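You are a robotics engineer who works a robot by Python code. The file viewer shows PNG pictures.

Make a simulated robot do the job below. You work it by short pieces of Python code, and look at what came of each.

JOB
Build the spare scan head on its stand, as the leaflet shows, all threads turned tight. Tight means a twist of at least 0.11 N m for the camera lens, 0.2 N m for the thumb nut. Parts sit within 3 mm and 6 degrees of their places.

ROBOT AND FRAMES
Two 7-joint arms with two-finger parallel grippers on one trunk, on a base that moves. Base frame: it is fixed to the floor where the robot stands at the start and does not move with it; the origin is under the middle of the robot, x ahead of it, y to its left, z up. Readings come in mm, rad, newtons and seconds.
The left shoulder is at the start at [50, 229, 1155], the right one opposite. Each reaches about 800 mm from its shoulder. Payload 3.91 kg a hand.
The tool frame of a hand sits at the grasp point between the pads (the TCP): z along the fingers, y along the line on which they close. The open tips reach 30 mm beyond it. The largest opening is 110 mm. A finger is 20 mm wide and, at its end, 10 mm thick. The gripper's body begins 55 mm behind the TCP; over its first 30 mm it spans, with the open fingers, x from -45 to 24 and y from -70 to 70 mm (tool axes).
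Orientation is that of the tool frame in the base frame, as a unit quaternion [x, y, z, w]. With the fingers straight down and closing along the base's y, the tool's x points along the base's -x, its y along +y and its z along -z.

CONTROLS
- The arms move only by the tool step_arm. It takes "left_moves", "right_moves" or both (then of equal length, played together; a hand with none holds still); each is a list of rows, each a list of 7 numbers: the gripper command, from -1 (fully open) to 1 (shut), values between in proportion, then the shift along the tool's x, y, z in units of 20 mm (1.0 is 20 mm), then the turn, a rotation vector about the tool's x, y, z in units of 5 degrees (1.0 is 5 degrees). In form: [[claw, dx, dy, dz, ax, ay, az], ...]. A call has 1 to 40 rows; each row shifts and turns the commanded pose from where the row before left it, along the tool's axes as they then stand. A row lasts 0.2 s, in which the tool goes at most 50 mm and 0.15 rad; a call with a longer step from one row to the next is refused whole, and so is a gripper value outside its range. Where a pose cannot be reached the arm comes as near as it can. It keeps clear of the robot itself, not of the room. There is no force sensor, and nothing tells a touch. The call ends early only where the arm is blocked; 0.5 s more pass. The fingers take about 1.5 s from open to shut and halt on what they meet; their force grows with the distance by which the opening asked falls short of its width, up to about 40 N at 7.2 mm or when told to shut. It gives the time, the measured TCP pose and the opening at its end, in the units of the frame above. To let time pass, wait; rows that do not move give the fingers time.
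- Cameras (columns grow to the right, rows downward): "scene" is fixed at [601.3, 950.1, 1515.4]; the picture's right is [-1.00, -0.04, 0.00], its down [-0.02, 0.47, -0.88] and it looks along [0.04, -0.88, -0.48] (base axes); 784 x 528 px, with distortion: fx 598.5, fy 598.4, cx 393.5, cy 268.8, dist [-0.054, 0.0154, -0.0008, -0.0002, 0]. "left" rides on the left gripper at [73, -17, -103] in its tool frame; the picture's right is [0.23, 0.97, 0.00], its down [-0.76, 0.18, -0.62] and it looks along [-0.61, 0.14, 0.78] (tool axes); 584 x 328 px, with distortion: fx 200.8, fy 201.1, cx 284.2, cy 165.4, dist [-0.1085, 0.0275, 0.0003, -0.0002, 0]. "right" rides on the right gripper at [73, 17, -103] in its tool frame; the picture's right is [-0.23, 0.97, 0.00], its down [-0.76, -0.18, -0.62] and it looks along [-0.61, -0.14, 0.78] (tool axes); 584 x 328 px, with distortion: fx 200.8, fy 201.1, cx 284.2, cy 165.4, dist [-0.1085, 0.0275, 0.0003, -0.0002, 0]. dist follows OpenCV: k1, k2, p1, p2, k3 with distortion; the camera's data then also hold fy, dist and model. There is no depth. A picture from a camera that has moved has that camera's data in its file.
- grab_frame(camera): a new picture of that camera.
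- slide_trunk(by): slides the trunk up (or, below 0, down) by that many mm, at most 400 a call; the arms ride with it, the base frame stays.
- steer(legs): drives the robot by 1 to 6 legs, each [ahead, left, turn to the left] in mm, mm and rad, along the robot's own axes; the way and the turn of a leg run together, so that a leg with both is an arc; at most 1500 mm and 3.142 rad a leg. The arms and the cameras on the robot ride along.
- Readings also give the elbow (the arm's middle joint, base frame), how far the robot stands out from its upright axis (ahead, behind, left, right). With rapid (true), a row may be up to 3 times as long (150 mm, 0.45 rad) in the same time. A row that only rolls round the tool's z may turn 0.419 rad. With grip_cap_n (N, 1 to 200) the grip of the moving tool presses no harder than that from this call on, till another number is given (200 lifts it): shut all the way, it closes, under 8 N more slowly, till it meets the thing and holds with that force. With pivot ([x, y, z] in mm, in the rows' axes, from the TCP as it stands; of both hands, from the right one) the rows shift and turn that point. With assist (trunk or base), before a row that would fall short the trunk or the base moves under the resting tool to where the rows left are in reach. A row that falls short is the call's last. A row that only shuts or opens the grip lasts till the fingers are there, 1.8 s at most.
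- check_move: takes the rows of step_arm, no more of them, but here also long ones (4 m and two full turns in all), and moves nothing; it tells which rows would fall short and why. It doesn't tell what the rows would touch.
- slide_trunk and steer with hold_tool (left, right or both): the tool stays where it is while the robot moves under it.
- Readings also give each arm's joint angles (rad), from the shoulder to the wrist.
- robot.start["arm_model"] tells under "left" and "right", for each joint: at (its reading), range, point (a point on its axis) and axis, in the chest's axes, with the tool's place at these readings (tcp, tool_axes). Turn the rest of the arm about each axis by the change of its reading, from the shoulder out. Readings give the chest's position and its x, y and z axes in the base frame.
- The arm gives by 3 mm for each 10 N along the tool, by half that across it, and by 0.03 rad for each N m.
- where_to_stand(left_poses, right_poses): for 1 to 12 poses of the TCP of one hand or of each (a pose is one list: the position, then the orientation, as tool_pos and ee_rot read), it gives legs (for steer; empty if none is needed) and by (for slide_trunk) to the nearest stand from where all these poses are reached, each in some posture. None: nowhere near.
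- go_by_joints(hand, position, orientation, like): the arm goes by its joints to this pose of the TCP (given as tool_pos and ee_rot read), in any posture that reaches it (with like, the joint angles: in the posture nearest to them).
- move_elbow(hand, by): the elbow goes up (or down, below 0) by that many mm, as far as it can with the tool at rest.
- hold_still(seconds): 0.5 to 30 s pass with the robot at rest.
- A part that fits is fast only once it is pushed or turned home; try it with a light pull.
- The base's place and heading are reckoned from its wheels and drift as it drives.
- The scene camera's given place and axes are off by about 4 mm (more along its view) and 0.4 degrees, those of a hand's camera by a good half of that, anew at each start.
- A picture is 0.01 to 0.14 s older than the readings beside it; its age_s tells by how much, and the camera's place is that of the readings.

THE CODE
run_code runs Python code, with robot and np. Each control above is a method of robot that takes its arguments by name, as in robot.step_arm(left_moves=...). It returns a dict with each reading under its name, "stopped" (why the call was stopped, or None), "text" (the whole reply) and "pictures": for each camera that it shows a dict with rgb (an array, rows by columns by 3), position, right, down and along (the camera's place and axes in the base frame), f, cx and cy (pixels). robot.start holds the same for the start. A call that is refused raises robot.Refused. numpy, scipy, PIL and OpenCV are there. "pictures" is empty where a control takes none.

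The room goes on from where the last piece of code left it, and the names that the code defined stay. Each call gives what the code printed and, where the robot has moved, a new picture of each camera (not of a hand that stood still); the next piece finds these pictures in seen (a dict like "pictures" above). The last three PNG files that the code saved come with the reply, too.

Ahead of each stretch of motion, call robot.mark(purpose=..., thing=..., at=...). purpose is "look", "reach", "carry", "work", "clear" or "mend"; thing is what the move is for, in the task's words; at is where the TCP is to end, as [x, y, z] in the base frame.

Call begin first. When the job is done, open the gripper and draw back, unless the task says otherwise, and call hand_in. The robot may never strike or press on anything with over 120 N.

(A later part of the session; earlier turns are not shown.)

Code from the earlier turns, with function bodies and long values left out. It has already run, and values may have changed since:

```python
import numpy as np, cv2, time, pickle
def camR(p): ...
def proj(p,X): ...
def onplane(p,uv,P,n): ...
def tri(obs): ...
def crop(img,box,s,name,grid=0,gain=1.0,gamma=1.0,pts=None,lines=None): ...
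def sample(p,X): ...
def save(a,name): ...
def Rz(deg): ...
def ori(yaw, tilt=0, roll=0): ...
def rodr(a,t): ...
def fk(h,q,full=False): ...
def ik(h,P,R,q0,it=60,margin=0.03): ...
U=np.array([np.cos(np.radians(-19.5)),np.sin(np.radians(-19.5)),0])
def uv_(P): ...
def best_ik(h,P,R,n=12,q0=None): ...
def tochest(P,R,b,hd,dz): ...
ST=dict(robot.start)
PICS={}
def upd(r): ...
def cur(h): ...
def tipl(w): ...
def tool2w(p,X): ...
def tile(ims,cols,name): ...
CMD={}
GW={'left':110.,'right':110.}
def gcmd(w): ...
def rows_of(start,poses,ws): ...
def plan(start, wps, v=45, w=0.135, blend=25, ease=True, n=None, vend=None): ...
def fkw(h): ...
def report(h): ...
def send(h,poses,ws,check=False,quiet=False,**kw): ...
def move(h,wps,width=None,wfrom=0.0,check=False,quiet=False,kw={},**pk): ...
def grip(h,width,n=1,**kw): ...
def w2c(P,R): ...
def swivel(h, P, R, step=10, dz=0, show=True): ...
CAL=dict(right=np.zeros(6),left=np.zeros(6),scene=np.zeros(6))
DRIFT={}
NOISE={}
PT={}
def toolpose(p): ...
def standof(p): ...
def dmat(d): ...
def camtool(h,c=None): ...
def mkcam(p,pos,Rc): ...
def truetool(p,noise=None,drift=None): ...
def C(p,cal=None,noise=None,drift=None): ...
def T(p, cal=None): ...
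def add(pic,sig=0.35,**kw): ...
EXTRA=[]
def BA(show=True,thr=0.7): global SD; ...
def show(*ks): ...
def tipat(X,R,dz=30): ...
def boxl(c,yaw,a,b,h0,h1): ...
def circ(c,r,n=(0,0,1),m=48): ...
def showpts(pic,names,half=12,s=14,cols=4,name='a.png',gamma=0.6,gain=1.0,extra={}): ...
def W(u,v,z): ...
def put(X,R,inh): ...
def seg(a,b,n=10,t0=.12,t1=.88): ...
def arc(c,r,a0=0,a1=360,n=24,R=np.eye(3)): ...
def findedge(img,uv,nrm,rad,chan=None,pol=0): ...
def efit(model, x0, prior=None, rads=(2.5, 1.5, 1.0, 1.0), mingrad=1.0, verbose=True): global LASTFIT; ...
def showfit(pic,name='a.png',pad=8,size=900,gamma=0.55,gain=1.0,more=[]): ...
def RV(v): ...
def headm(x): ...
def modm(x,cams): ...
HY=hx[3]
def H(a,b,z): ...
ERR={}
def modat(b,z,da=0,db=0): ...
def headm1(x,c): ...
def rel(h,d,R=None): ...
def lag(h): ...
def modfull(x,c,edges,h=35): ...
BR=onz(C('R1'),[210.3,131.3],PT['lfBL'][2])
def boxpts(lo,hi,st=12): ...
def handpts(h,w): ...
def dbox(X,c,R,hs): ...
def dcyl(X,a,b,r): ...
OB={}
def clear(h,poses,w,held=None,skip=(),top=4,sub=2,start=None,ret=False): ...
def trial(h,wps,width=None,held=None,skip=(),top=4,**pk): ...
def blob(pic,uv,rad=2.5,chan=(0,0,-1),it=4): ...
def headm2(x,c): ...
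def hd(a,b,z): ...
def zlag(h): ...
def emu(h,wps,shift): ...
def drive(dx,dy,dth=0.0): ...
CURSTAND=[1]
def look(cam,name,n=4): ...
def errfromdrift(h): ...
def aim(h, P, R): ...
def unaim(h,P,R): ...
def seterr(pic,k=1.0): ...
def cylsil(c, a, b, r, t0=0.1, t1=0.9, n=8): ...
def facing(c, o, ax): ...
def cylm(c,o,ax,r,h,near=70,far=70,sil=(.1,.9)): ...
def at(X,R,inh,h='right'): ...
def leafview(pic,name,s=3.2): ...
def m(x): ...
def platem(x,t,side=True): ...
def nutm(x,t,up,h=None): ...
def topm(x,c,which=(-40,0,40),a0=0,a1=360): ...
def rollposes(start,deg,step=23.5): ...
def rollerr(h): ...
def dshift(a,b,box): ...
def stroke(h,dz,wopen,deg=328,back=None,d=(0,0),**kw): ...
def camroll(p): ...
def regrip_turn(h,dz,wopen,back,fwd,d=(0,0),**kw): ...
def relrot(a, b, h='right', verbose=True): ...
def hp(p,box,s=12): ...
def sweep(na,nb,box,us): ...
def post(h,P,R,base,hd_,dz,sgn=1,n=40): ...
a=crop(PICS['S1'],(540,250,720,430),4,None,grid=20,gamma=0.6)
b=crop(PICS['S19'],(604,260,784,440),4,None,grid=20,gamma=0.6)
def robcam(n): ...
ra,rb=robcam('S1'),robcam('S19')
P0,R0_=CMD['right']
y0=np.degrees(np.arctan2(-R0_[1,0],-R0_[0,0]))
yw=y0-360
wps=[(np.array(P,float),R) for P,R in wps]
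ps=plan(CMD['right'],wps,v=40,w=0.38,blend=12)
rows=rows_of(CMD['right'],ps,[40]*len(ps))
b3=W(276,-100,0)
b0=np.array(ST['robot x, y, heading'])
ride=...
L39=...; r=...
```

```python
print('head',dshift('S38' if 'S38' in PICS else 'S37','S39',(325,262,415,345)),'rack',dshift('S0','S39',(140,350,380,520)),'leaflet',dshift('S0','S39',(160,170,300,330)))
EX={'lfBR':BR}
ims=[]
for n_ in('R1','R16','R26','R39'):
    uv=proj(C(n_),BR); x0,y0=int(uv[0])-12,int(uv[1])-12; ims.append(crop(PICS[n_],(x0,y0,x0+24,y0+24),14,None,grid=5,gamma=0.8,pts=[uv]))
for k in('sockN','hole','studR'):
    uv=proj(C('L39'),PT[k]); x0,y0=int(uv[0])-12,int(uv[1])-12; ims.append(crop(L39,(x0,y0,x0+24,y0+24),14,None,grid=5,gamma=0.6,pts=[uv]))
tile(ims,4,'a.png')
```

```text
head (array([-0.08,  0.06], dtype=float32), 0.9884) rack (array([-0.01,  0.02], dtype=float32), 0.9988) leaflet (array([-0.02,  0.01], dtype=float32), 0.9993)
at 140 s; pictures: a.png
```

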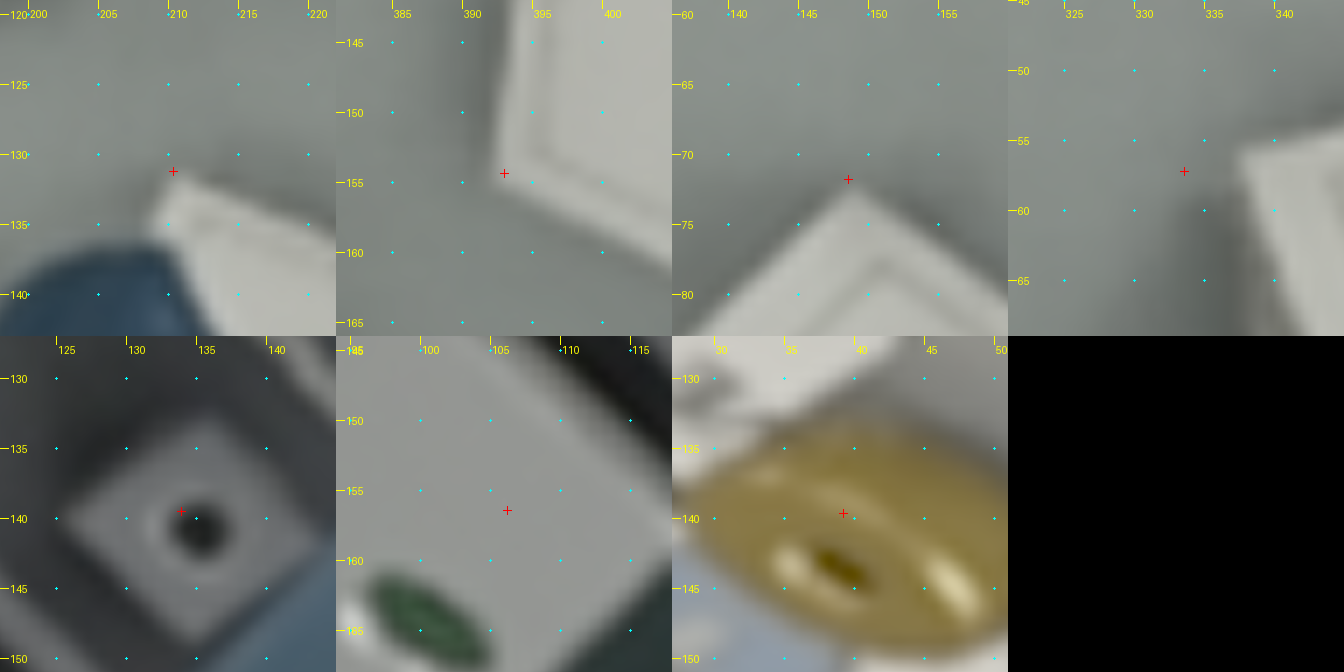

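```python
add('R1',lfBR=(210.3,131.2)); add('R16',lfBR=(392.1,155.2)); add('R26',lfBR=(148.7,72),sockN=(392.8,81),hole19=(351.9,134.6)); add('R39',lfBR=(337.3,55.6),ring2=(267.4,125.9),nut2=(310.8,160.8))
add('L39',sockN=(135.2,140.8),hole19=(100.6,164.6)); add('R23',hole19=(282.3,139.4),studL=(196.3,52.2))
EXTRA.append(lambda D:(D['hole19']-D['hole']-[0,0,19])/[.3,.3,.3])
BA(); show('hole','nut2','lens2','sockN','studL'); HC=PT['hole'].copy()
OB['lens2']=lambda X:dcyl(X,np.r_[PT['lens2'][:2],840],np.r_[PT['lens2'][:2],877],15)
OB['ledge']=lambda X:np.hypot(np.maximum(1112-X@U,0),np.maximum(X[:,2]-888,0)); OB['wall']=lambda X:1123-X@U
for tilt in(2,4):
    Rg=ori(-19,tilt); g=aim('right',*tipat(PT['nut2']-[0,0,8.5],Rg))
    wps=[(g[0]+hd(-25,-6,60),g[1]),(g[0]+hd(-2,0,22),g[1]),g]
    ps=plan(CMD['right'],wps,v=35,blend=12); clear('right',[unaim('right',*p) for p in ps],40,top=5); send('right',ps,[40]*len(ps),check=True)
```

```text
cost 74.44958099618476 n 245
right [ 0.53  1.07 -0.26 -0.14 -0.12 -0.02] +- [0.29 0.24 0.47 0.04 0.06 0.05]
left [-1.05  1.31  2.31  0.03 -0.07 -0.14] +- [0.52 0.42 0.65 0.11 0.14 0.11]
scene [-11.82   1.45   4.48  -0.08  -0.07   0.57] +- [1.48 2.6  1.92 0.06 0.09 0.07]
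drift {0: array([-1.26,  6.59,  0.8 ]), 2: array([ 0.8 , -0.77, -0.06]), 3: array([ 0.99, -4.39, -0.48])}
L0 [ 0.03 -0.04  0.05 -0.01 -0.    0.  ] rms 0.21 []
L39 [-0.03  0.07 -0.03  0.01  0.    0.  ] rms 0.12 []
R0 [-0.03  0.04  0.02  0.   -0.    0.  ] rms 0.18 []
R1 [ 0.11  0.12  0.16  0.02 -0.02 -0.02] rms 0.25 [('p2d', [-1.2, 0.3])]
R10 [ 0.15  0.15 -0.14  0.05  0.    0.02] rms 0.33 [('cap', [0.1, -0.9])]
R13 [-0.18  0.25 -0.15  0.03  0.01 -0.01] rms 0.18 []
R14 [ 0.23 -0.24  0.01  0.    0.    0.  ] rms 0.14 []
R16 [ 0.58 -0.21 -0.37 -0.01 -0.02 -0.  ] rms 0.23 []
R19 [-0.11  0.23 -0.14  0.01  0.02 -0.  ] rms 0.08 []
R2 [-0.4   0.06 -0.42 -0.01  0.04  0.01] rms 0.17 []
R23 [-0.19  0.06  0.02  0.    0.   -0.  ] rms 0.08 []
R24 [ 0.12 -0.04  0.07 -0.   -0.   -0.  ] rms 0.07 []
R26 [-0.36 -0.05 -0.04 -0.01  0.01 -0.  ] rms 0.10 []
R3 [ 0.29 -0.45  0.66  0.01 -0.03 -0.01] rms 0.15 []
R39 [ 0.03 -0.08  0.03 -0.01 -0.   -0.  ] rms 0.15 []
R5 [ 0.02 -0.18  0.41 -0.08 -0.    0.03] rms 0.23 []
R8 [-0.16  0.23 -0.02  0.    0.   -0.  ] rms 0.09 []
S0  rms 0.29 [('m1bNR', [0.1, -1.0]), ('p2c', [-1.0, 0.3])]
hole [ 693.47  -73.4  1027.31] uv [678.2 162.3] sd [0.41 0.35 0.5 ]
nut2 [ 960.68 -500.87  853.36] uv [1072.77 -151.46] sd [0.88 0.51 0.58]
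lens2 [ 864.08 -455.79  875.88] uv [ 966.67 -141.21] sd [1.05 0.64 1.21]
sockN [ 634.17  -52.91 1013.73] uv [615.45 161.82] sd [0.42 0.39 0.6 ]
studL [ 687.97    2.6  1056.62] uv [647.64 232.1 ] sd [0.45 0.39 0.52]
clearance: [('table', (6.5, 10, 'tip')), ('wall', (8.0, 10, 'box')), ('leaflet', (18.0, 7, 'body')), ('ledge', (29.0, 10, 'tip')), ('lens2', (57.6, 7, 'tip'))]
10 rows: every row is in reach
clearance: [('table', (6.2, 10, 'tip')), ('wall', (11.1, 10, 'box')), ('leaflet', (17.9, 8, 'body')), ('ledge', (29.0, 10, 'tip')), ('lens2', (57.4, 7, 'tip'))]
10 rows: every row is in reach
at 140 s; pictures: scene
```

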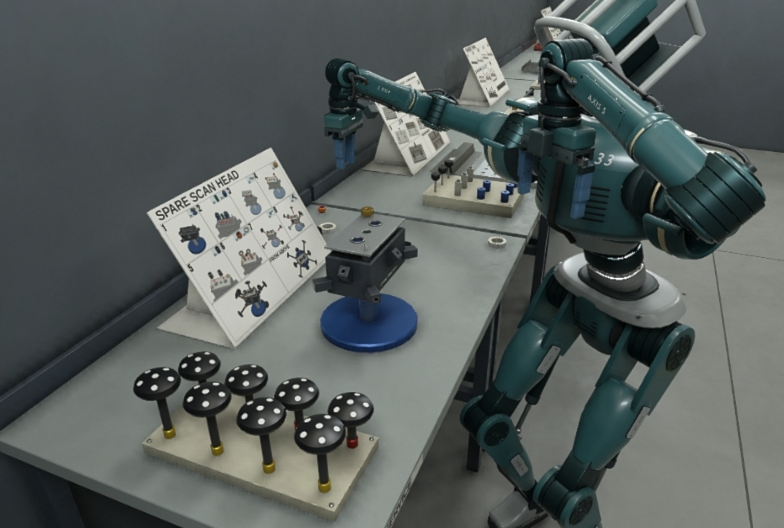

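```python
Rg=ori(-19,2); g=aim('right',*tipat(PT['nut2']-[0,0,8.5],Rg))
wps=[(g[0]+hd(-25,-8,60),g[1]),(g[0]+hd(-2,0,22),g[1]),g]
r=move('right',wps,width=40,v=32,blend=12)
R40=look('right','R40'); c=C('R40'); t=T('R40'); up=c['R'].T@[0,0,1]; top=c['R'].T@(PT['nut2']-c['P']); print(top)
xn=efit(lambda x:nutm(x,t,up),np.r_[top,12.3,9],prior=[3,3,.3,.2,.5],rads=(4,2,1,1)); showfit('R40','a.png',size=600,pad=14)
```

```text
right t=142.2 P=[ 961.6 -494.6  873.8] err=[-0.61 -0.63 -1.04] rot_err(deg,tool)=[-0.16  0.29  0.01] fk-cmd=[ 0.17 -0.04 -0.77] w=39.9 q=[ 1.5   1.1  -1.97  0.55 -1.2   1.28 -2.81] elbow=[662.4, -472.4, 1133.4] chest=[214.5, -182.0, 1153.5] stopped=None
[-1.8   0.24 20.04]
fit [-0.58  1.69 20.02 12.63  8.14] sd [0.21 0.08 0.3  0.09 0.43]
  per-curve mean/rms/used [(-0.03, 0.12, 12), (-0.0, 0.16, 14), (-0.19, 0.07, 4), (-0.03, 0.44, 4)]
at 142 s; pictures: scene, right, a.png
```

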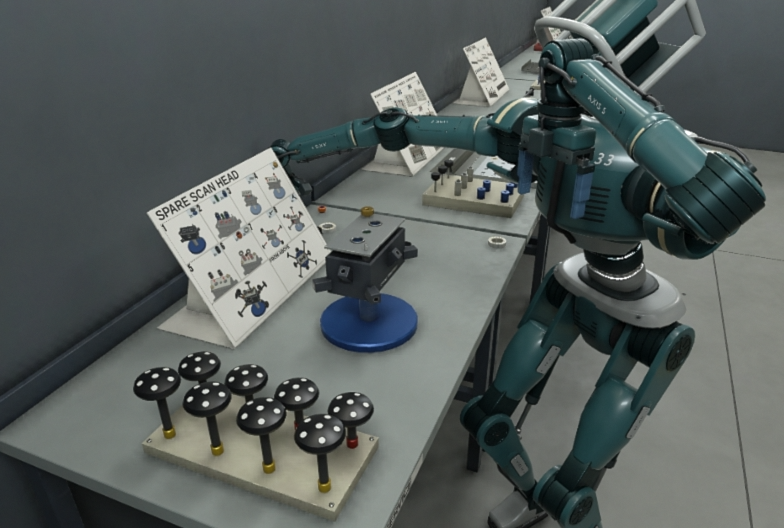

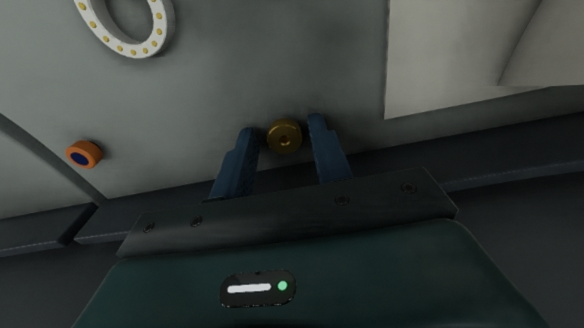

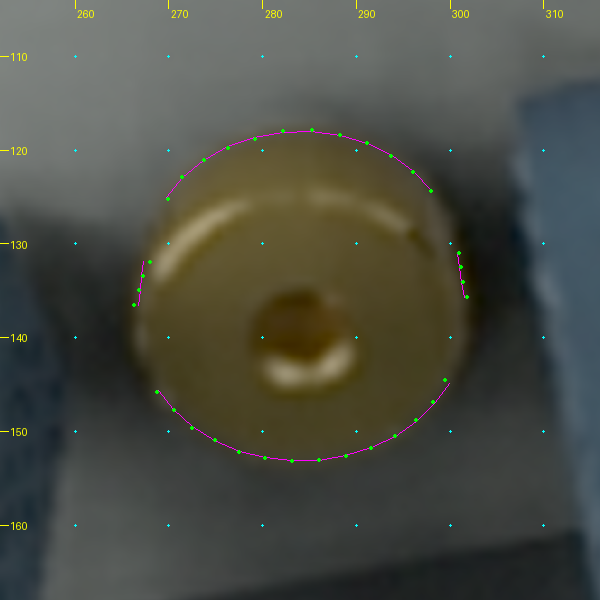

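```python
r=grip('right',0,grip_cap_n=20)
R41=look('right','R41'); t=T('R41')
xn=efit(lambda x:nutm(x,t,up)[:2],np.r_[xn[0],0.2,xn[2],12.2,9.3],prior=[2,2,.1,.1,.3]); showfit('R41','b.png',size=400,pad=14)
nP=xn[:3]+[-0.7,0,0]-up*14; nP[1]=0.1; print(nP)
held=np.concatenate([arc([0,0,z],12,n=12) for z in(20,30)]+[arc([0,0,34],7,n=8)])
SL=H(-30,70,29.3)
Rt=ori(74); hv=at(SL+[0,0,24],Rt,nP); P0,R0_=CMD['right']
wps=[(P0+hd(-6,-4,45),R0_),(P0+hd(-110,-12,130),ori(-10)),(aim('right',W(745,-30,1130),Rt)[0],ori(35)),(hv[0]+hd(0,-30,14),hv[1]),hv]
def trial(h,wps,width=None,held=None,skip=(),top=4,extra=[],**pk):
    wps=[(np.array(P,float),R) for P,R in wps]; ps=plan(CMD[h],wps,**pk)+extra; w=GW[h] if width is None else width
    clear(h,[unaim(h,*p) for p in ps],w if w>0 else ST[h+'_width']+1,held,skip,top,start=unaim(h,*CMD[h])); r=send(h,ps[:40],[w]*len(ps[:40]),check=True); return 'every row' in r['text']
if trial('right',wps,held=held,blend=16,top=6,extra=rollposes((hv[0]-[0,0,24],hv[1]),330)):
    robot.mark(purpose='carry',thing='second thumb nut',at=list(at(SL,Rt,nP)[0]))
    r=move('right',wps,blend=16)
    R42=look('right','R42'); c=C('R42'); S42=look('scene','S42')
    crop(R42,(180,0,360,170),7,'a.png',grid=10,gamma=0.7,lines=[proj(c,arc(SL,3,0,359)),proj(c,arc(SL-[0,0,10.3],4,0,359)),proj(c,arc(H(0,40,20),13,0,359)),proj(c,arc(H(0,0,19),8.5,0,359))])
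```

```text
right t=143.3 P=[ 962.1 -493.7  874.8] err=[-0.11  0.27 -0.04] rot_err(deg,tool)=[-0.18  0.17  0.12] fk-cmd=[0.41 0.27 0.51] w=24.1 q=[ 1.5   1.1  -1.97  0.55 -1.2   1.28 -2.81] elbow=[664.3, -476.5, 1134.1] chest=[214.5, -182.0, 1153.5] stopped=None
fit [-0.17  0.25 20.02 12.25  9.3 ] sd [0.11 0.1  0.1  0.07 0.26]
  per-curve mean/rms/used [(-0.02, 0.2, 12), (-0.01, 0.31, 14)]
[-0.45  0.1  34.01]
clearance: [('studs', (2.5, 19, 'held')), ('mod1', (9.3, 19, 'held')), ('wall', (9.6, 1, 'box')), ('table', (13.6, 1, 'held')), ('leaflet', (18.4, 2, 'body')), ('ledge', (28.9, 1, 'held'))]
33 rows: every row is in reach
right t=147.3 P=[ 684.9    7.4 1114.7] err=[-1.36  1.03  0.08] rot_err(deg,tool)=[-0.02 -0.16  0.01] fk-cmd=[-0.3   0.92 -0.1 ] w=24.1 q=[ 2.    0.45 -1.73  1.44 -1.19  1.66 -2.87] elbow=[668.1, -293.0, 1269.8] chest=[214.6, -181.9, 1153.0] stopped=None
at 147 s; pictures: scene, right, b.png, a.png
```

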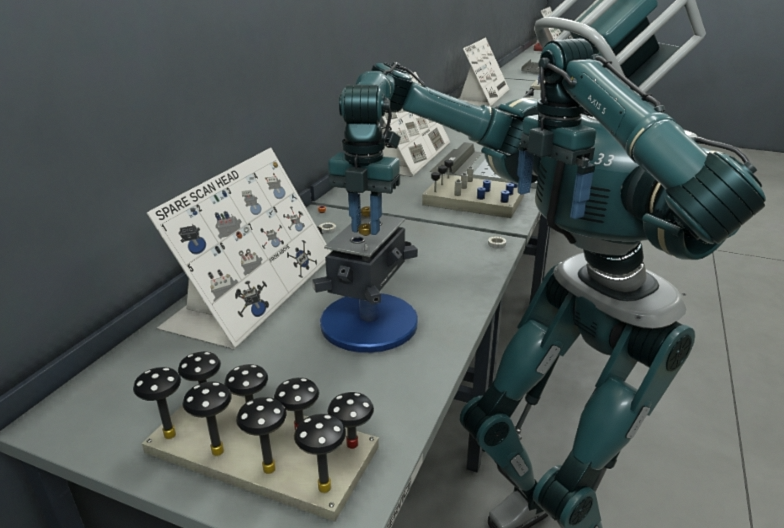

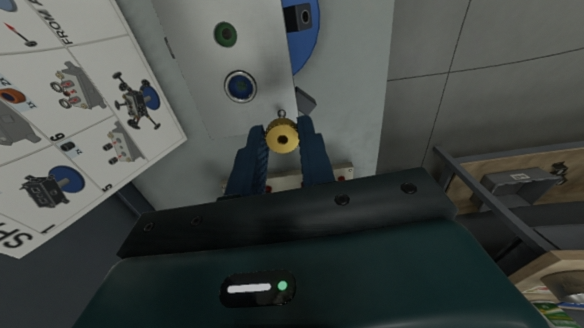

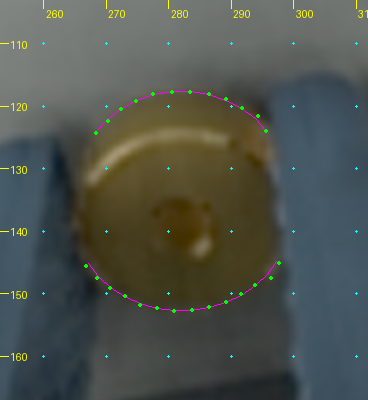

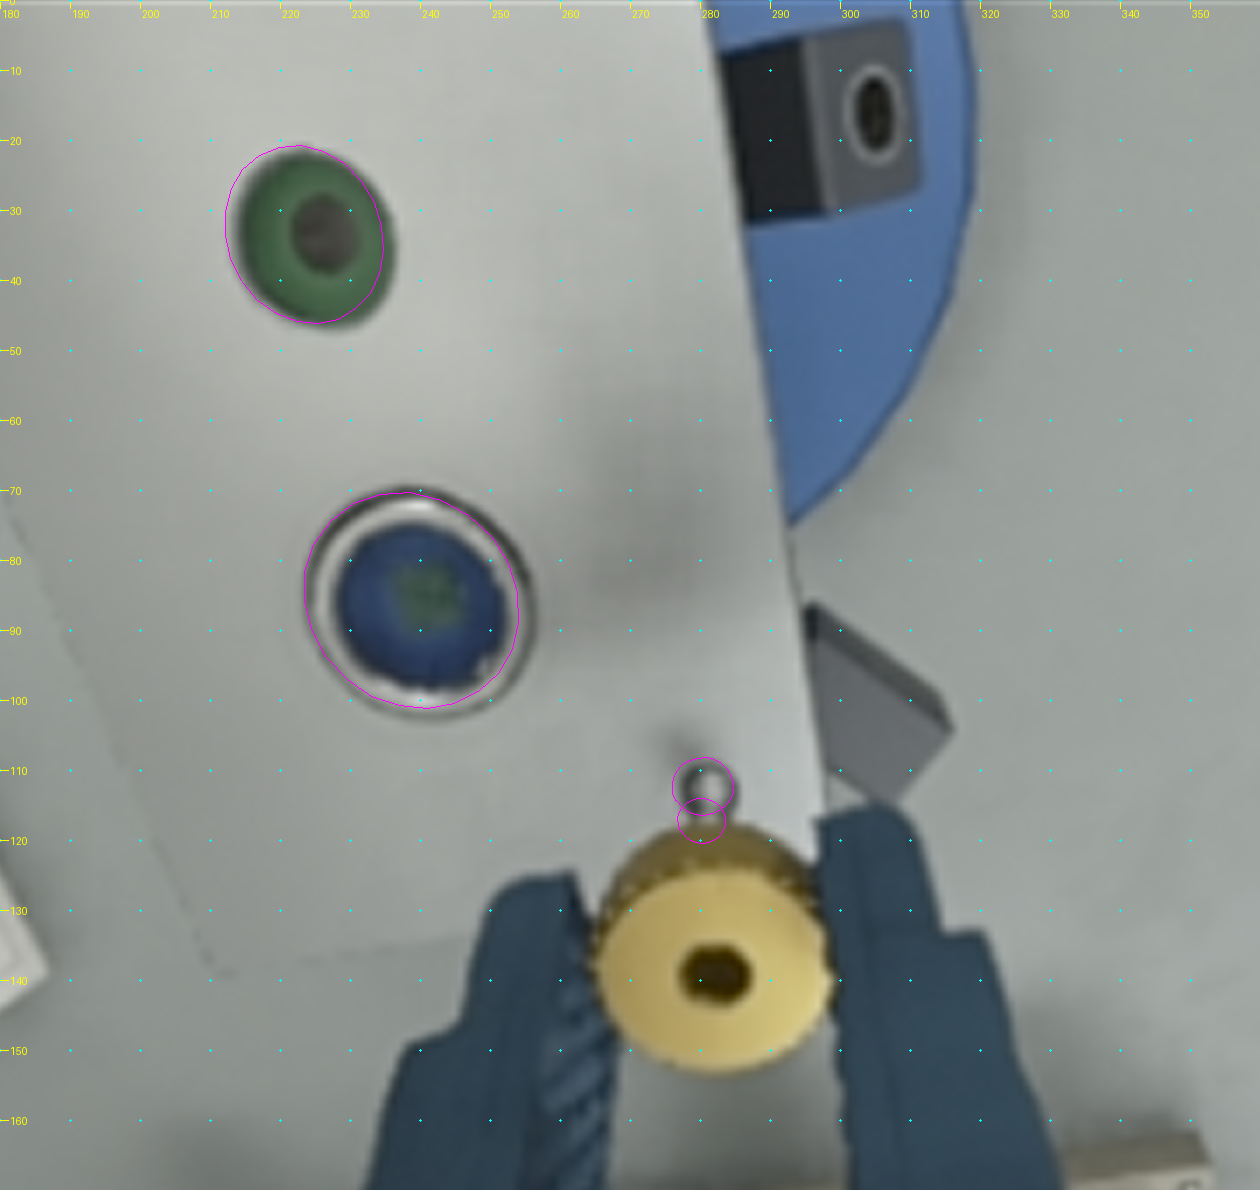

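```python
add('R42',hole19=(225.0,34.3),sockN=(305,16.4)); add('R42',ringL=(239.9,87.0)); add('R23',ringL=(267.2,86.8)); add('R26',ringL=(373.3,157.9))
EXTRA.append(lambda D:(D['ringL']-D['hole']-hd(0,40,20))/[.4,.4,.3])
BA(show=False); HC=PT['hole'].copy(); show('hole','studL'); print(DRIFT[3],NOISE['R42'],CAL['right'])
c=C('R42'); t=T('R42')
h42=efit(lambda x:topm(x,c,(0,40)),np.r_[HC,HY],prior=[1.5,1.5,.4,.15])
sl=h42[:3]+Rz(h42[3])@[-30,70,29.3]
crop(R42,(268,100,294,126),26,'a.png',grid=5,gamma=1.0,gain=1.3,lines=[proj(c,arc(sl,3,0,359)),proj(c,arc(sl-[0,0,10.3],4,0,359))])
print('stud in tool',c['R'].T@(sl-c['P']))
xn=efit(lambda x:nutm(x,t,up)[:2],xn,prior=[2,2,.1,.1,.3]); print(onplane(t,[282.2,139.7],xn[:3],up))
crop(S42,(350,205,385,252),16,'b.png',grid=5,gamma=0.7)
```

```text
hole [ 693.24  -73.38 1027.46] uv [677.97 162.23] sd [0.39 0.33 0.49]
studL [ 687.65    2.62 1056.76] uv [647.34 232.01] sd [0.42 0.37 0.51]
[ 1.38 -4.95 -0.47] [ 0.14 -0.2   0.06 -0.01 -0.    0.01] [ 0.56  0.96 -0.4  -0.15 -0.09 -0.05]
fit [ 693.12  -73.37 1028.6   -19.09] sd [0.16 0.07 0.53 0.13]
  per-curve mean/rms/used [(0.19, 0.26, 16), (0.21, 0.34, 20)]
stud in tool [-0.58 -0.61 55.65]
fit [-0.2   0.14 20.02 12.2   9.33] sd [0.11 0.09 0.1  0.07 0.27]
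  per-curve mean/rms/used [(-0.02, 0.22, 12), (-0.03, 0.12, 14)]
[-0.7   0.08 20.04]
at 147 s; pictures: a.png, b.png
```

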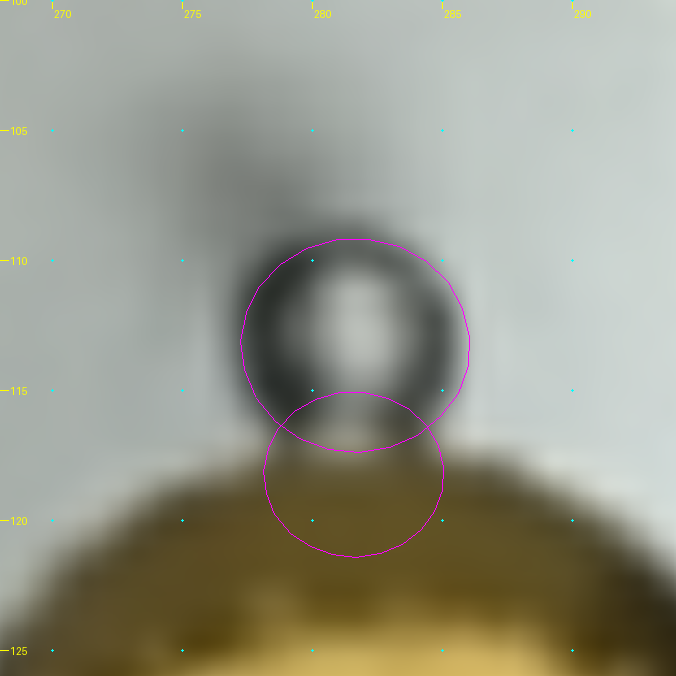

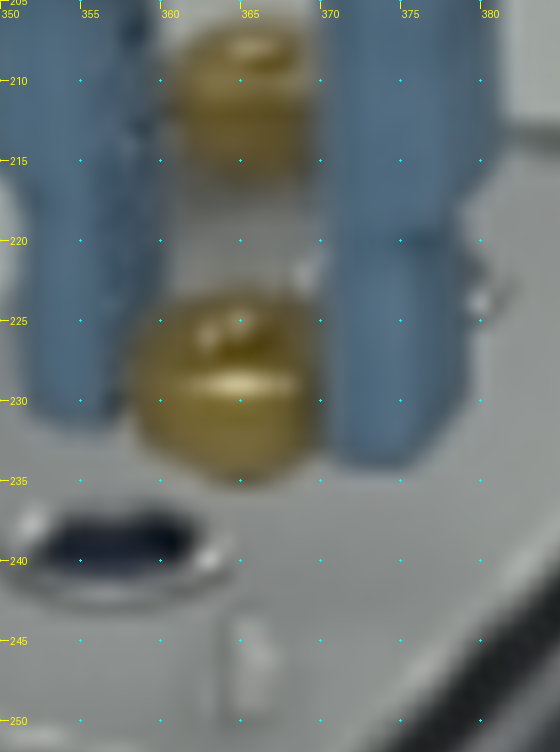

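```python
p0,R_=CMD['right']; d=R_@[-0.6,-0.6,0]; z0=zlag('right')
ps=plan(CMD['right'],[(p0+d+[0,0,-12],R_),(p0+d+[0,0,-27.5],R_)],v=7,blend=3)
r=send('right',ps,[0]*len(ps)); print(zlag('right')-z0)
R43=look('right','R43'); c=C('R43'); S43=look('scene','S43')
h=efit(lambda x:topm(x,c,(0,40)),h42,prior=[1.5,1.5,.7,.05]); sl=h[:3]+Rz(h[3])@[-30,70,29.3]; st=c['R'].T@(sl-c['P']); print('stud in tool',st)
def nutz(name,x0=361,x1=368,y0=228,y1=256):
    a=PICS[name]['rgb']; y=(a[...,0]-a[...,2])[y0:y1,x0:x1].mean(1); y=y-np.median(y[:3]); yy=np.arange(y0,y1)
    hf=y.max()/2; i=np.where(y>hf)[0]; return round(np.interp(hf,y[i[0]-1:i[0]+1],yy[i[0]-1:i[0]+1]),2),round(np.interp(hf,y[i[-1]:i[-1]+2][::-1],yy[i[-1]:i[-1]+2][::-1]),2)
print(nutz('S43'))
if np.hypot(st[0]+0.2,st[1]-0.1)<1.5:
    robot.mark(purpose='work',thing='second thumb nut',at=list(CMD['right'][0]))
    ps=rollposes(CMD['right'],330,23.95); r=send('right',ps,[0]*len(ps)); print(zlag('right')-z0)
    R44=look('right','R44'); S44=look('scene','S44'); print(nutz('S44'),camroll(R44))
    a=crop(R44,(250,100,320,170),8,None,grid=10,gamma=0.7); b=crop(S43,(345,225,390,260),12,None,grid=5,gamma=0.6); e=crop(S44,(345,225,390,260),12,None,grid=5,gamma=0.6); tile([a,b,e],3,'a.png')
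print(proj(C('S0'),np.array([H(-30,70,19),H(-30,70,33),H(-30,70,29.3)])))
```

```text
right t=148.7 P=[ 685.1    7.1 1088. ] err=[-1.89  0.31  0.88] rot_err(deg,tool)=[-0.18 -0.14  0.01] fk-cmd=[-1.08 -0.26  1.31] w=24.2 q=[ 1.97  0.46 -1.76  1.47 -1.21  1.6  -2.86] elbow=[670.7, -292.5, 1262.4] chest=[214.4, -182.1, 1153.6] stopped=None
[-0.66 -0.95  1.11]
fit [ 693.21  -73.31 1028.28  -19.11] sd [0.12 0.06 0.32 0.05]
  per-curve mean/rms/used [(0.04, 0.42, 14), (0.01, 0.31, 19)]
stud in tool [-0.74 -0.12 30.38]
(np.float64(236.66), np.float64(247.23))
right t=151.9 P=[ 685.6    7.4 1088.5] err=[-1.39  0.61  1.38] rot_err(deg,tool)=[-0.23 -0.11 -0.22] fk-cmd=[-0.83 -0.22  0.24] w=24.1 q=[ 2.32  0.3  -2.3   1.47 -0.78  1.29  2.69] elbow=[616.3, -278.8, 1347.8] chest=[213.1, -181.4, 1152.4] stopped=None
[-0.28 -0.78  0.82]
(np.float64(237.12), np.float64(247.94)) [-0.21 -0.12 -0.24]
[[365.59 249.31]
 [365.41 242.21]
 [365.45 244.09]]
at 152 s; pictures: scene, right, a.png
```

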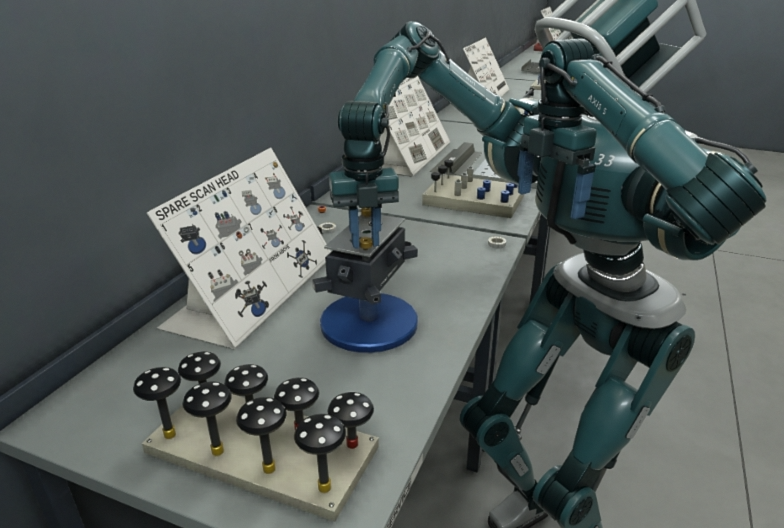

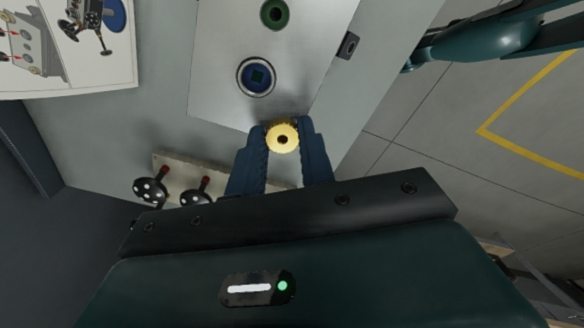

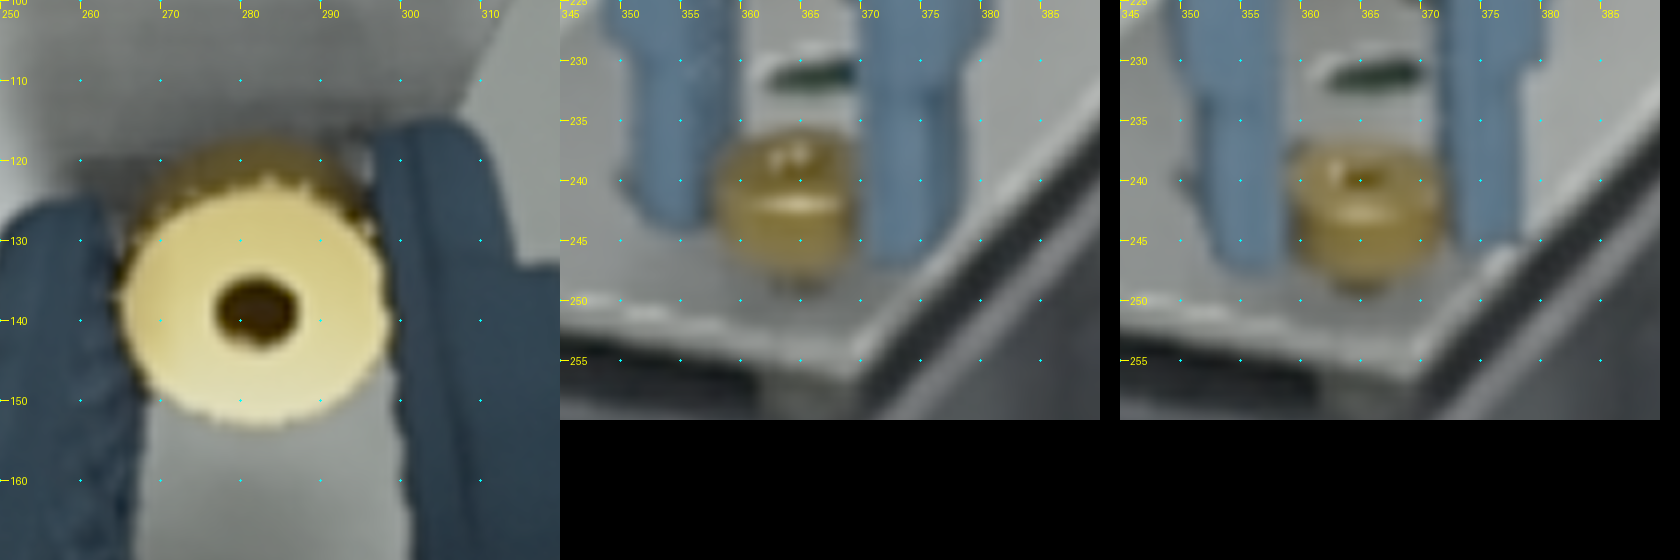

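```python
n=44
for k in range(4):
    r=regrip_turn('right',-0.92 if k else 0.0,32,318 if k==0 else 332,332)
    n+=1; p=look('right',f'R{n}',2); q=look('scene',f'S{n}',4)
    print(n,'lag',zlag('right'),'roll',camroll(p),'q7',ST['right_joint angles'][6],'w',ST['right_width'],'nut in hand',dshift('R44',f'R{n}',(272,127,292,150))[0],nutz(f'S{n}'),r['stopped'])
    if r['stopped']: break
a=crop(p,(250,100,320,170),8,None,grid=10,gamma=0.9); b=crop(q,(345,225,390,260),12,None,grid=5,gamma=0.6); tile([a,b],2,'a.png')
```

```text
45 lag [-1.36  0.47  0.17] roll [-0.28 -0.29 -0.09] q7 2.932 w 24.1 nut in hand [-0.25 -1.11] (np.float64(237.31), np.float64(248.53)) None
46 lag [-1.1   0.48 -0.08] roll [-0.14 -0.15 -0.25] q7 2.93 w 23.8 nut in hand [-0.2  -0.57] (np.float64(238.09), np.float64(248.73)) None
47 lag [-1.51 -0.02 -0.69] roll [-0.26 -0.38 -0.47] q7 2.943 w 23.9 nut in hand [-0.18 -0.38] (np.float64(238.27), np.float64(249.4)) None
48 lag [-1.35 -0.43 -0.59] roll [-0.21 -0.29 -0.06] q7 2.955 w 23.5 nut in hand [-0.08 -0.09] (np.float64(238.98), np.float64(249.73)) None
at 183 s; pictures: scene, right, a.png
```

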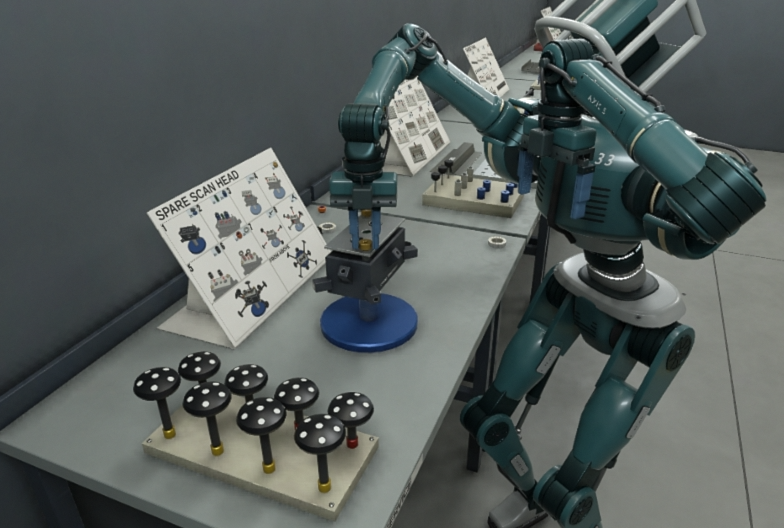

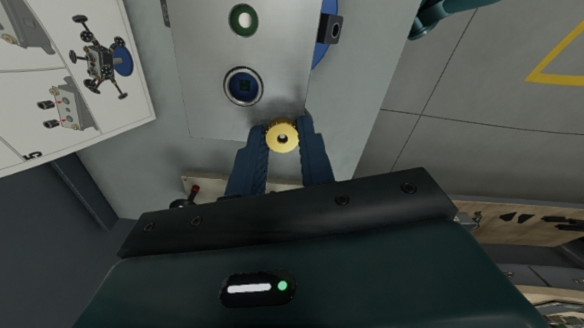

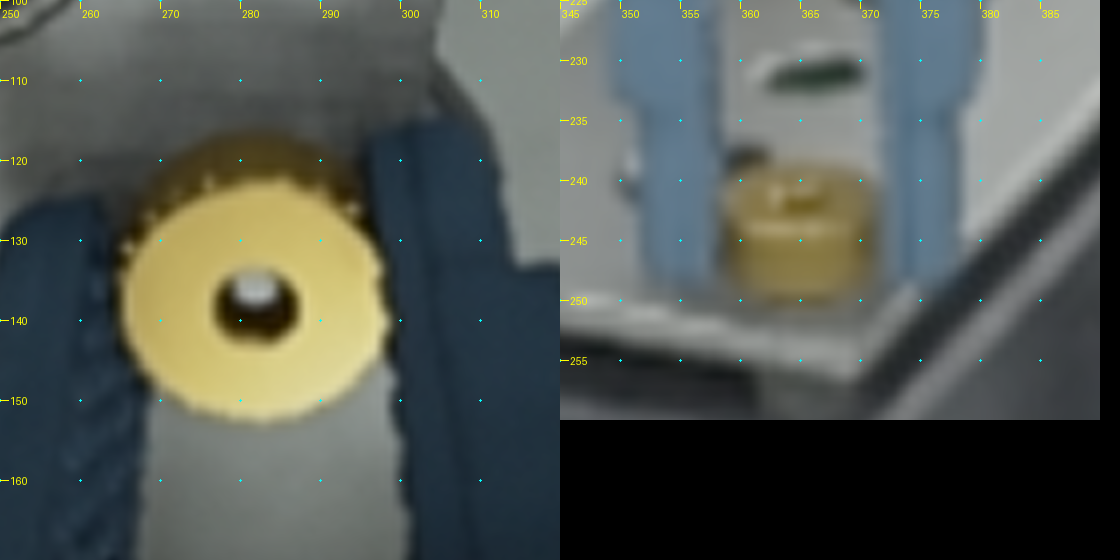

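```python
r=regrip_turn('right',-0.7,32,332,326)
n+=1; p=look('right',f'R{n}',6); q=look('scene',f'S{n}',6)
print(n,'lag',zlag('right'),'roll',camroll(p),'q7',ST['right_joint angles'][6],'w',ST['right_width'],'nut in hand',dshift('R44',f'R{n}',(272,127,292,150))[0],nutz(f'S{n}'),r['stopped'])
r=send('right',rollposes(CMD['right'],5),[0],quiet=True)
n+=1; p2=look('right',f'R{n}',6); print('roll',camroll(p2),'w',ST['right_width']); x=relrot(p['name'],p2['name'])
tile([crop(PICS[k],(260,110,305,156),12,None,grid=5,gamma=0.9) for k in('R48',p['name'],p2['name'])],3,'a.png')
```

```text
49 lag [-1.25 -0.68  0.16] roll [-0.08 -0.19  0.19] q7 2.873 w 23.9 nut in hand [-0.01  0.29] (np.float64(239.08), np.float64(249.98)) None
roll [-0.27 -0.14 -0.24] w 24.1
R49 R50 turn(deg, tool) [-0.47  0.23  4.67] shift [-0.08 -3.02  1.31] n 107
at 191 s; pictures: scene, a.png
```

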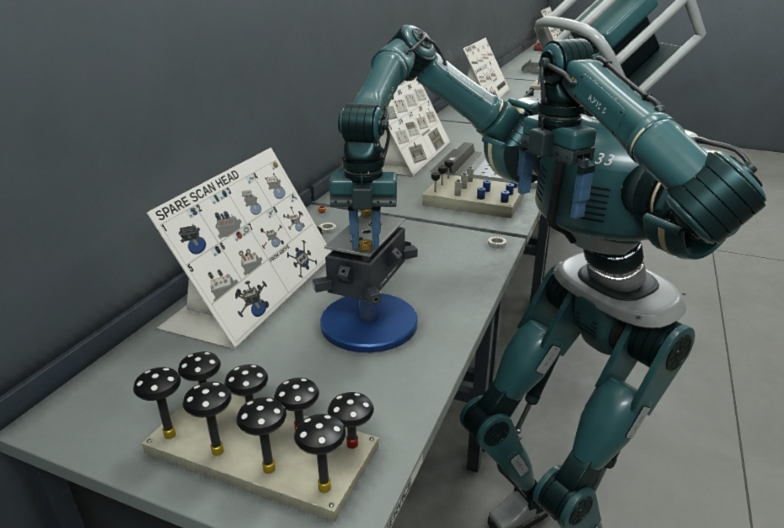

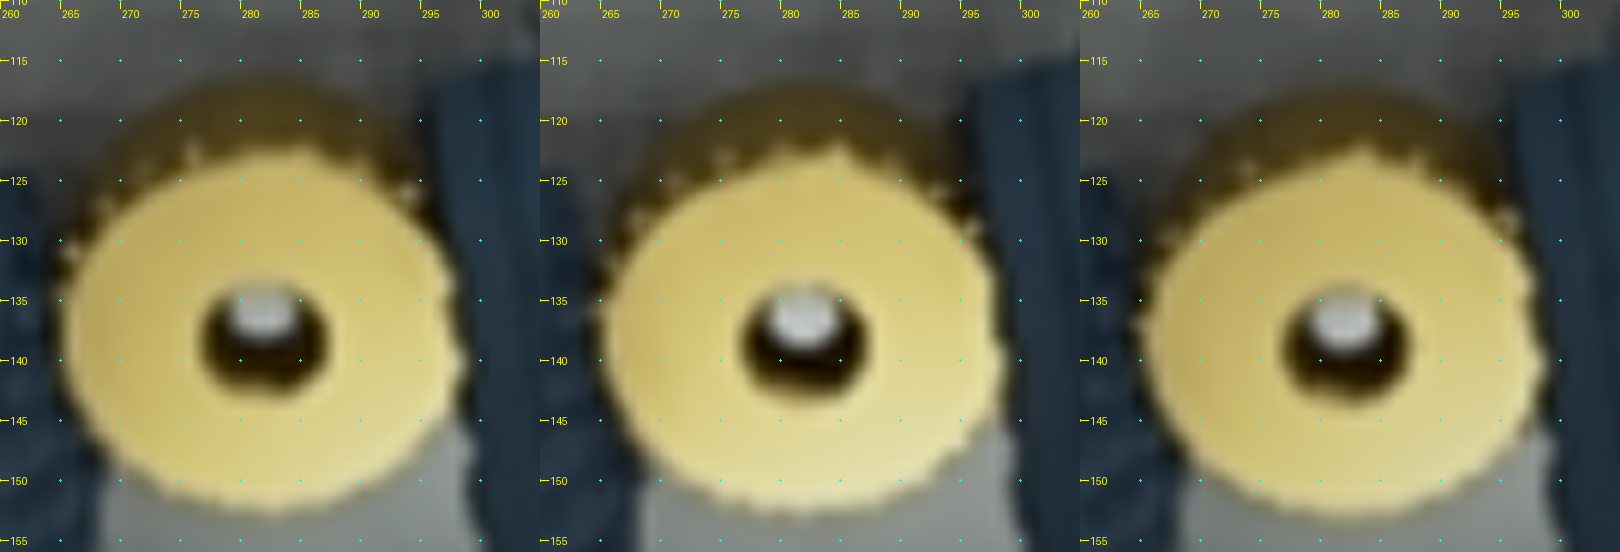

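```python
r=grip('right',32); n+=1; p3=look('right',f'R{n}',6); print(camroll(p2),camroll(p3)); x=relrot(p2['name'],p3['name'])
```

```text
right t=192.0 P=[ 685.9    7.3 1083.9] err=[-1.09  0.51  0.24] rot_err(deg,tool)=[-0.4  -0.25  0.18] fk-cmd=[-1.   -0.61 -0.39] w=31.7 q=[ 2.29  0.32 -2.27  1.48 -0.83  1.3   2.95] elbow=[624.6, -281.0, 1338.8] chest=[213.4, -182.2, 1153.8] stopped=None
[-0.27 -0.14 -0.24] [-0.31 -0.22  0.3 ]
R50 R51 turn(deg, tool) [-0.07  0.04  0.53] shift [-0.18 -0.92  0.63] n 113
at 192 s; pictures: scene, right
```

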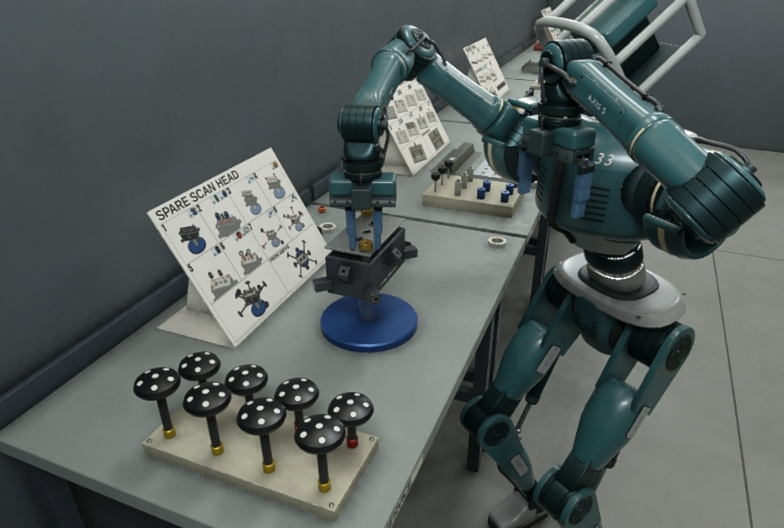

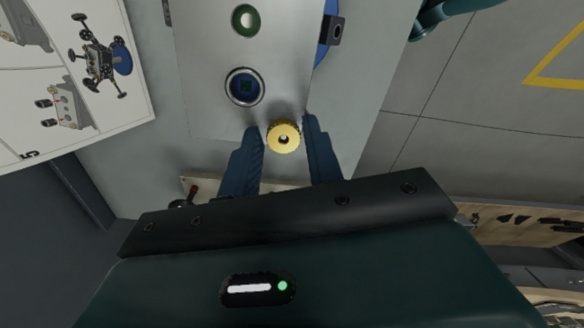

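```python
s=rollposes(CMD['right'],-20)[0]
r=send('right',[s,s],[32,0],quiet=True,grip_cap_n=38)
def rl(name=None):
    global n
    n+=1; p=look('right',f'R{n}',2); e=camroll(p); print(n,'roll lag',e,'w',ST['right_width'],'q7',ST['right_joint angles'][6],'lag',zlag('right')); return e[2]
e=rl(); tot=0
for k in range(6):
    r=send('right',rollposes(CMD['right'],0.8),[0],quiet=True); tot+=0.8; e=rl()
    if e<-0.95: break
print(tot)
```

```text
52 roll lag [-0.02 -0.17  0.  ] w 23.6 q7 2.632 lag [-1.13 -0.16  0.22]
53 roll lag [ 0.06 -0.19 -0.53] w 23.5 q7 2.637 lag [-1.55 -0.08 -0.18]
54 roll lag [ 0.1  -0.14 -0.63] w 23.5 q7 2.649 lag [-1.41 -0.25 -0.45]
55 roll lag [ 0.11 -0.13 -0.33] w 23.5 q7 2.669 lag [-1.25 -0.51 -0.24]
56 roll lag [ 0.09 -0.14 -0.5 ] w 23.5 q7 2.677 lag [-1.1  -0.65  0.08]
57 roll lag [ 0.03 -0.13 -0.68] w 23.5 q7 2.69 lag [-1.   -0.29 -0.1 ]
58 roll lag [ 0.04 -0.03 -0.5 ] w 23.5 q7 2.704 lag [-1.15 -0.22  0.03]
4.8
at 195 s; pictures: scene, right
```

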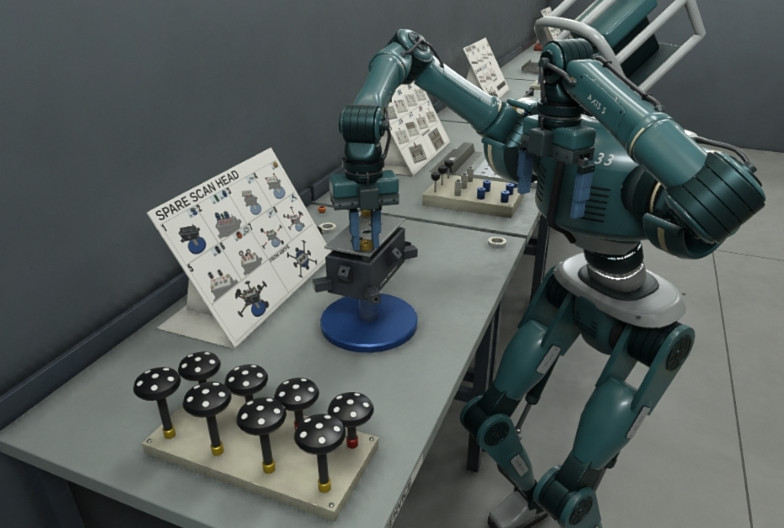

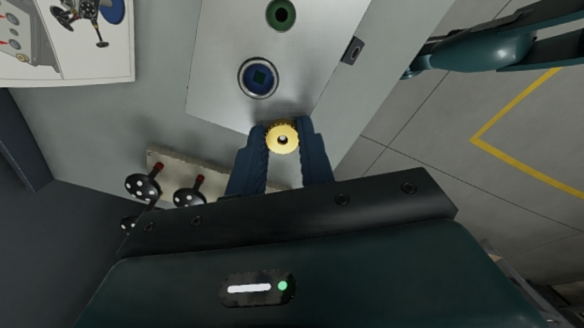

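```python
def unroll(name,r0=11.0,r1=12.6,ztop=20.3):
    t=T(name); o=onplane(t,np.array([282.2,139.0])+dshift('R44',name,(272,127,292,150))[0],[0,0,ztop],[0,0,1])
    a=np.radians(np.arange(-180,180,0.25)); rr=np.linspace(10,13.5,50); A,Rr=np.meshgrid(a,rr)
    X=o+np.stack([Rr*np.cos(A),Rr*np.sin(A),0*A],-1); return sample(t,X)
ims=[unroll(f'R{k}') for k in(49,50,52,54,56,58)]
save(np.concatenate([np.concatenate([np.repeat(255*(np.clip(i,0,255)/255)**0.6,2,0),np.zeros((4,1440,3))]) for i in ims]),'a.png')
tile([crop(PICS[k],(260,110,305,156),12,None,grid=5,gamma=0.9) for k in('R52','R55','R58')],3,'b.png')
```

```text
at 195 s; pictures: a.png, b.png
```

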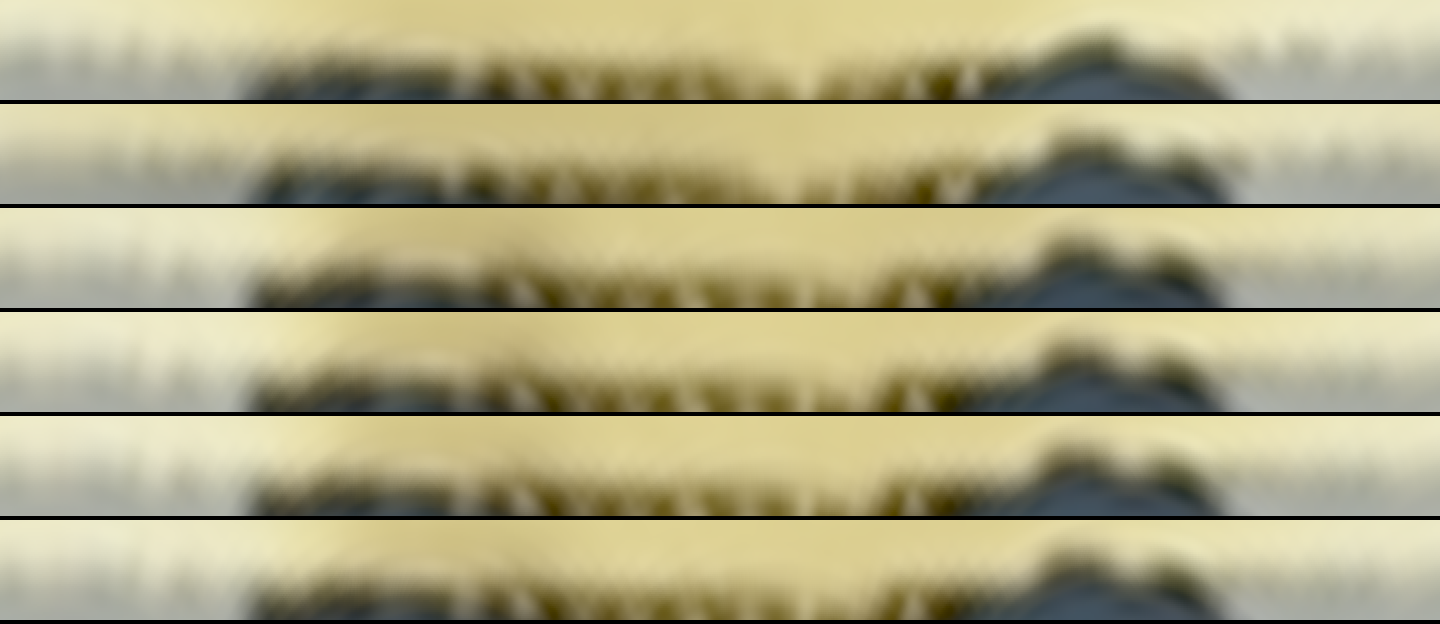

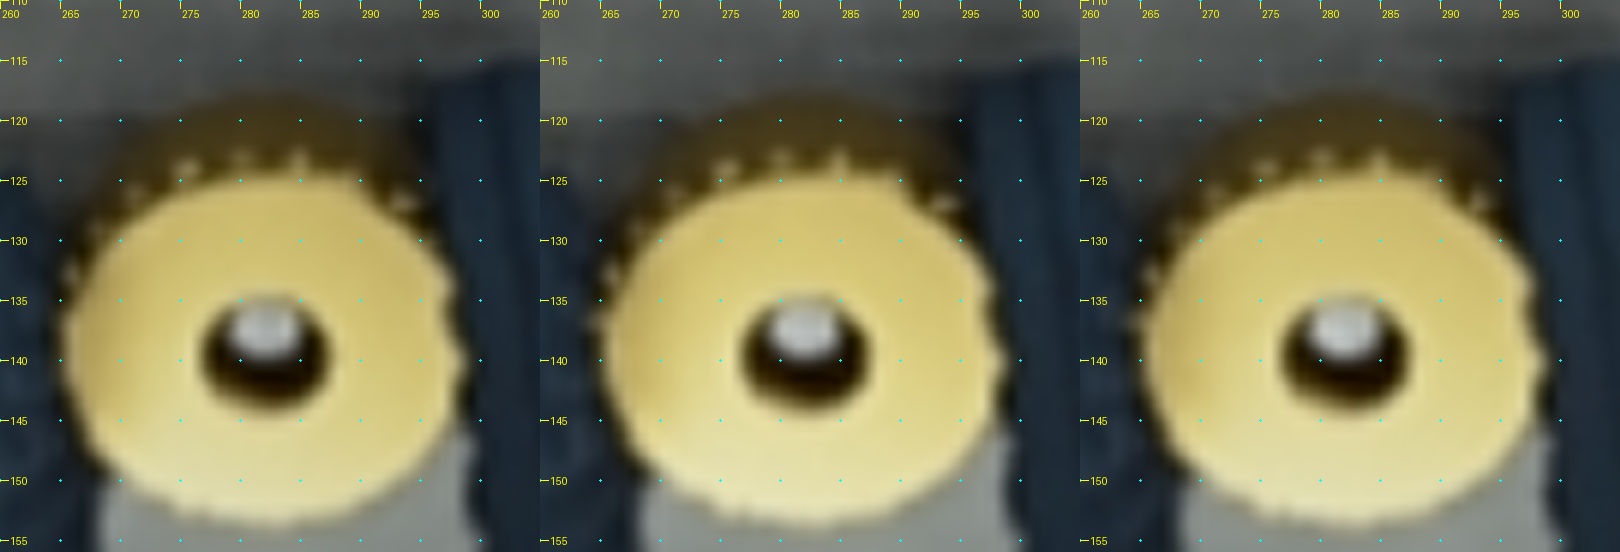

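```python
for k in range(3):
    r=send('right',rollposes(CMD['right'],5),[0],quiet=True); tot+=5; e=rl()
    if e<-1.0: break
print(tot)
tile([crop(PICS[k],(260,110,305,156),12,None,grid=5,gamma=0.9) for k in('R58',f'R{n-1}',f'R{n}')],3,'b.png')
```

```text
59 roll lag [ 0.04  0.12 -0.63] w 23.5 q7 2.784 lag [-1.29 -0.17  0.04]
60 roll lag [ 0.03  0.19 -0.36] w 23.5 q7 2.866 lag [-1.55 -0.14  0.16]
61 roll lag [ 0.02  0.17 -0.56] w 23.6 q7 2.944 lag [-1.5  -0.08 -0.12]
19.8
at 197 s; pictures: scene, right, b.png
```

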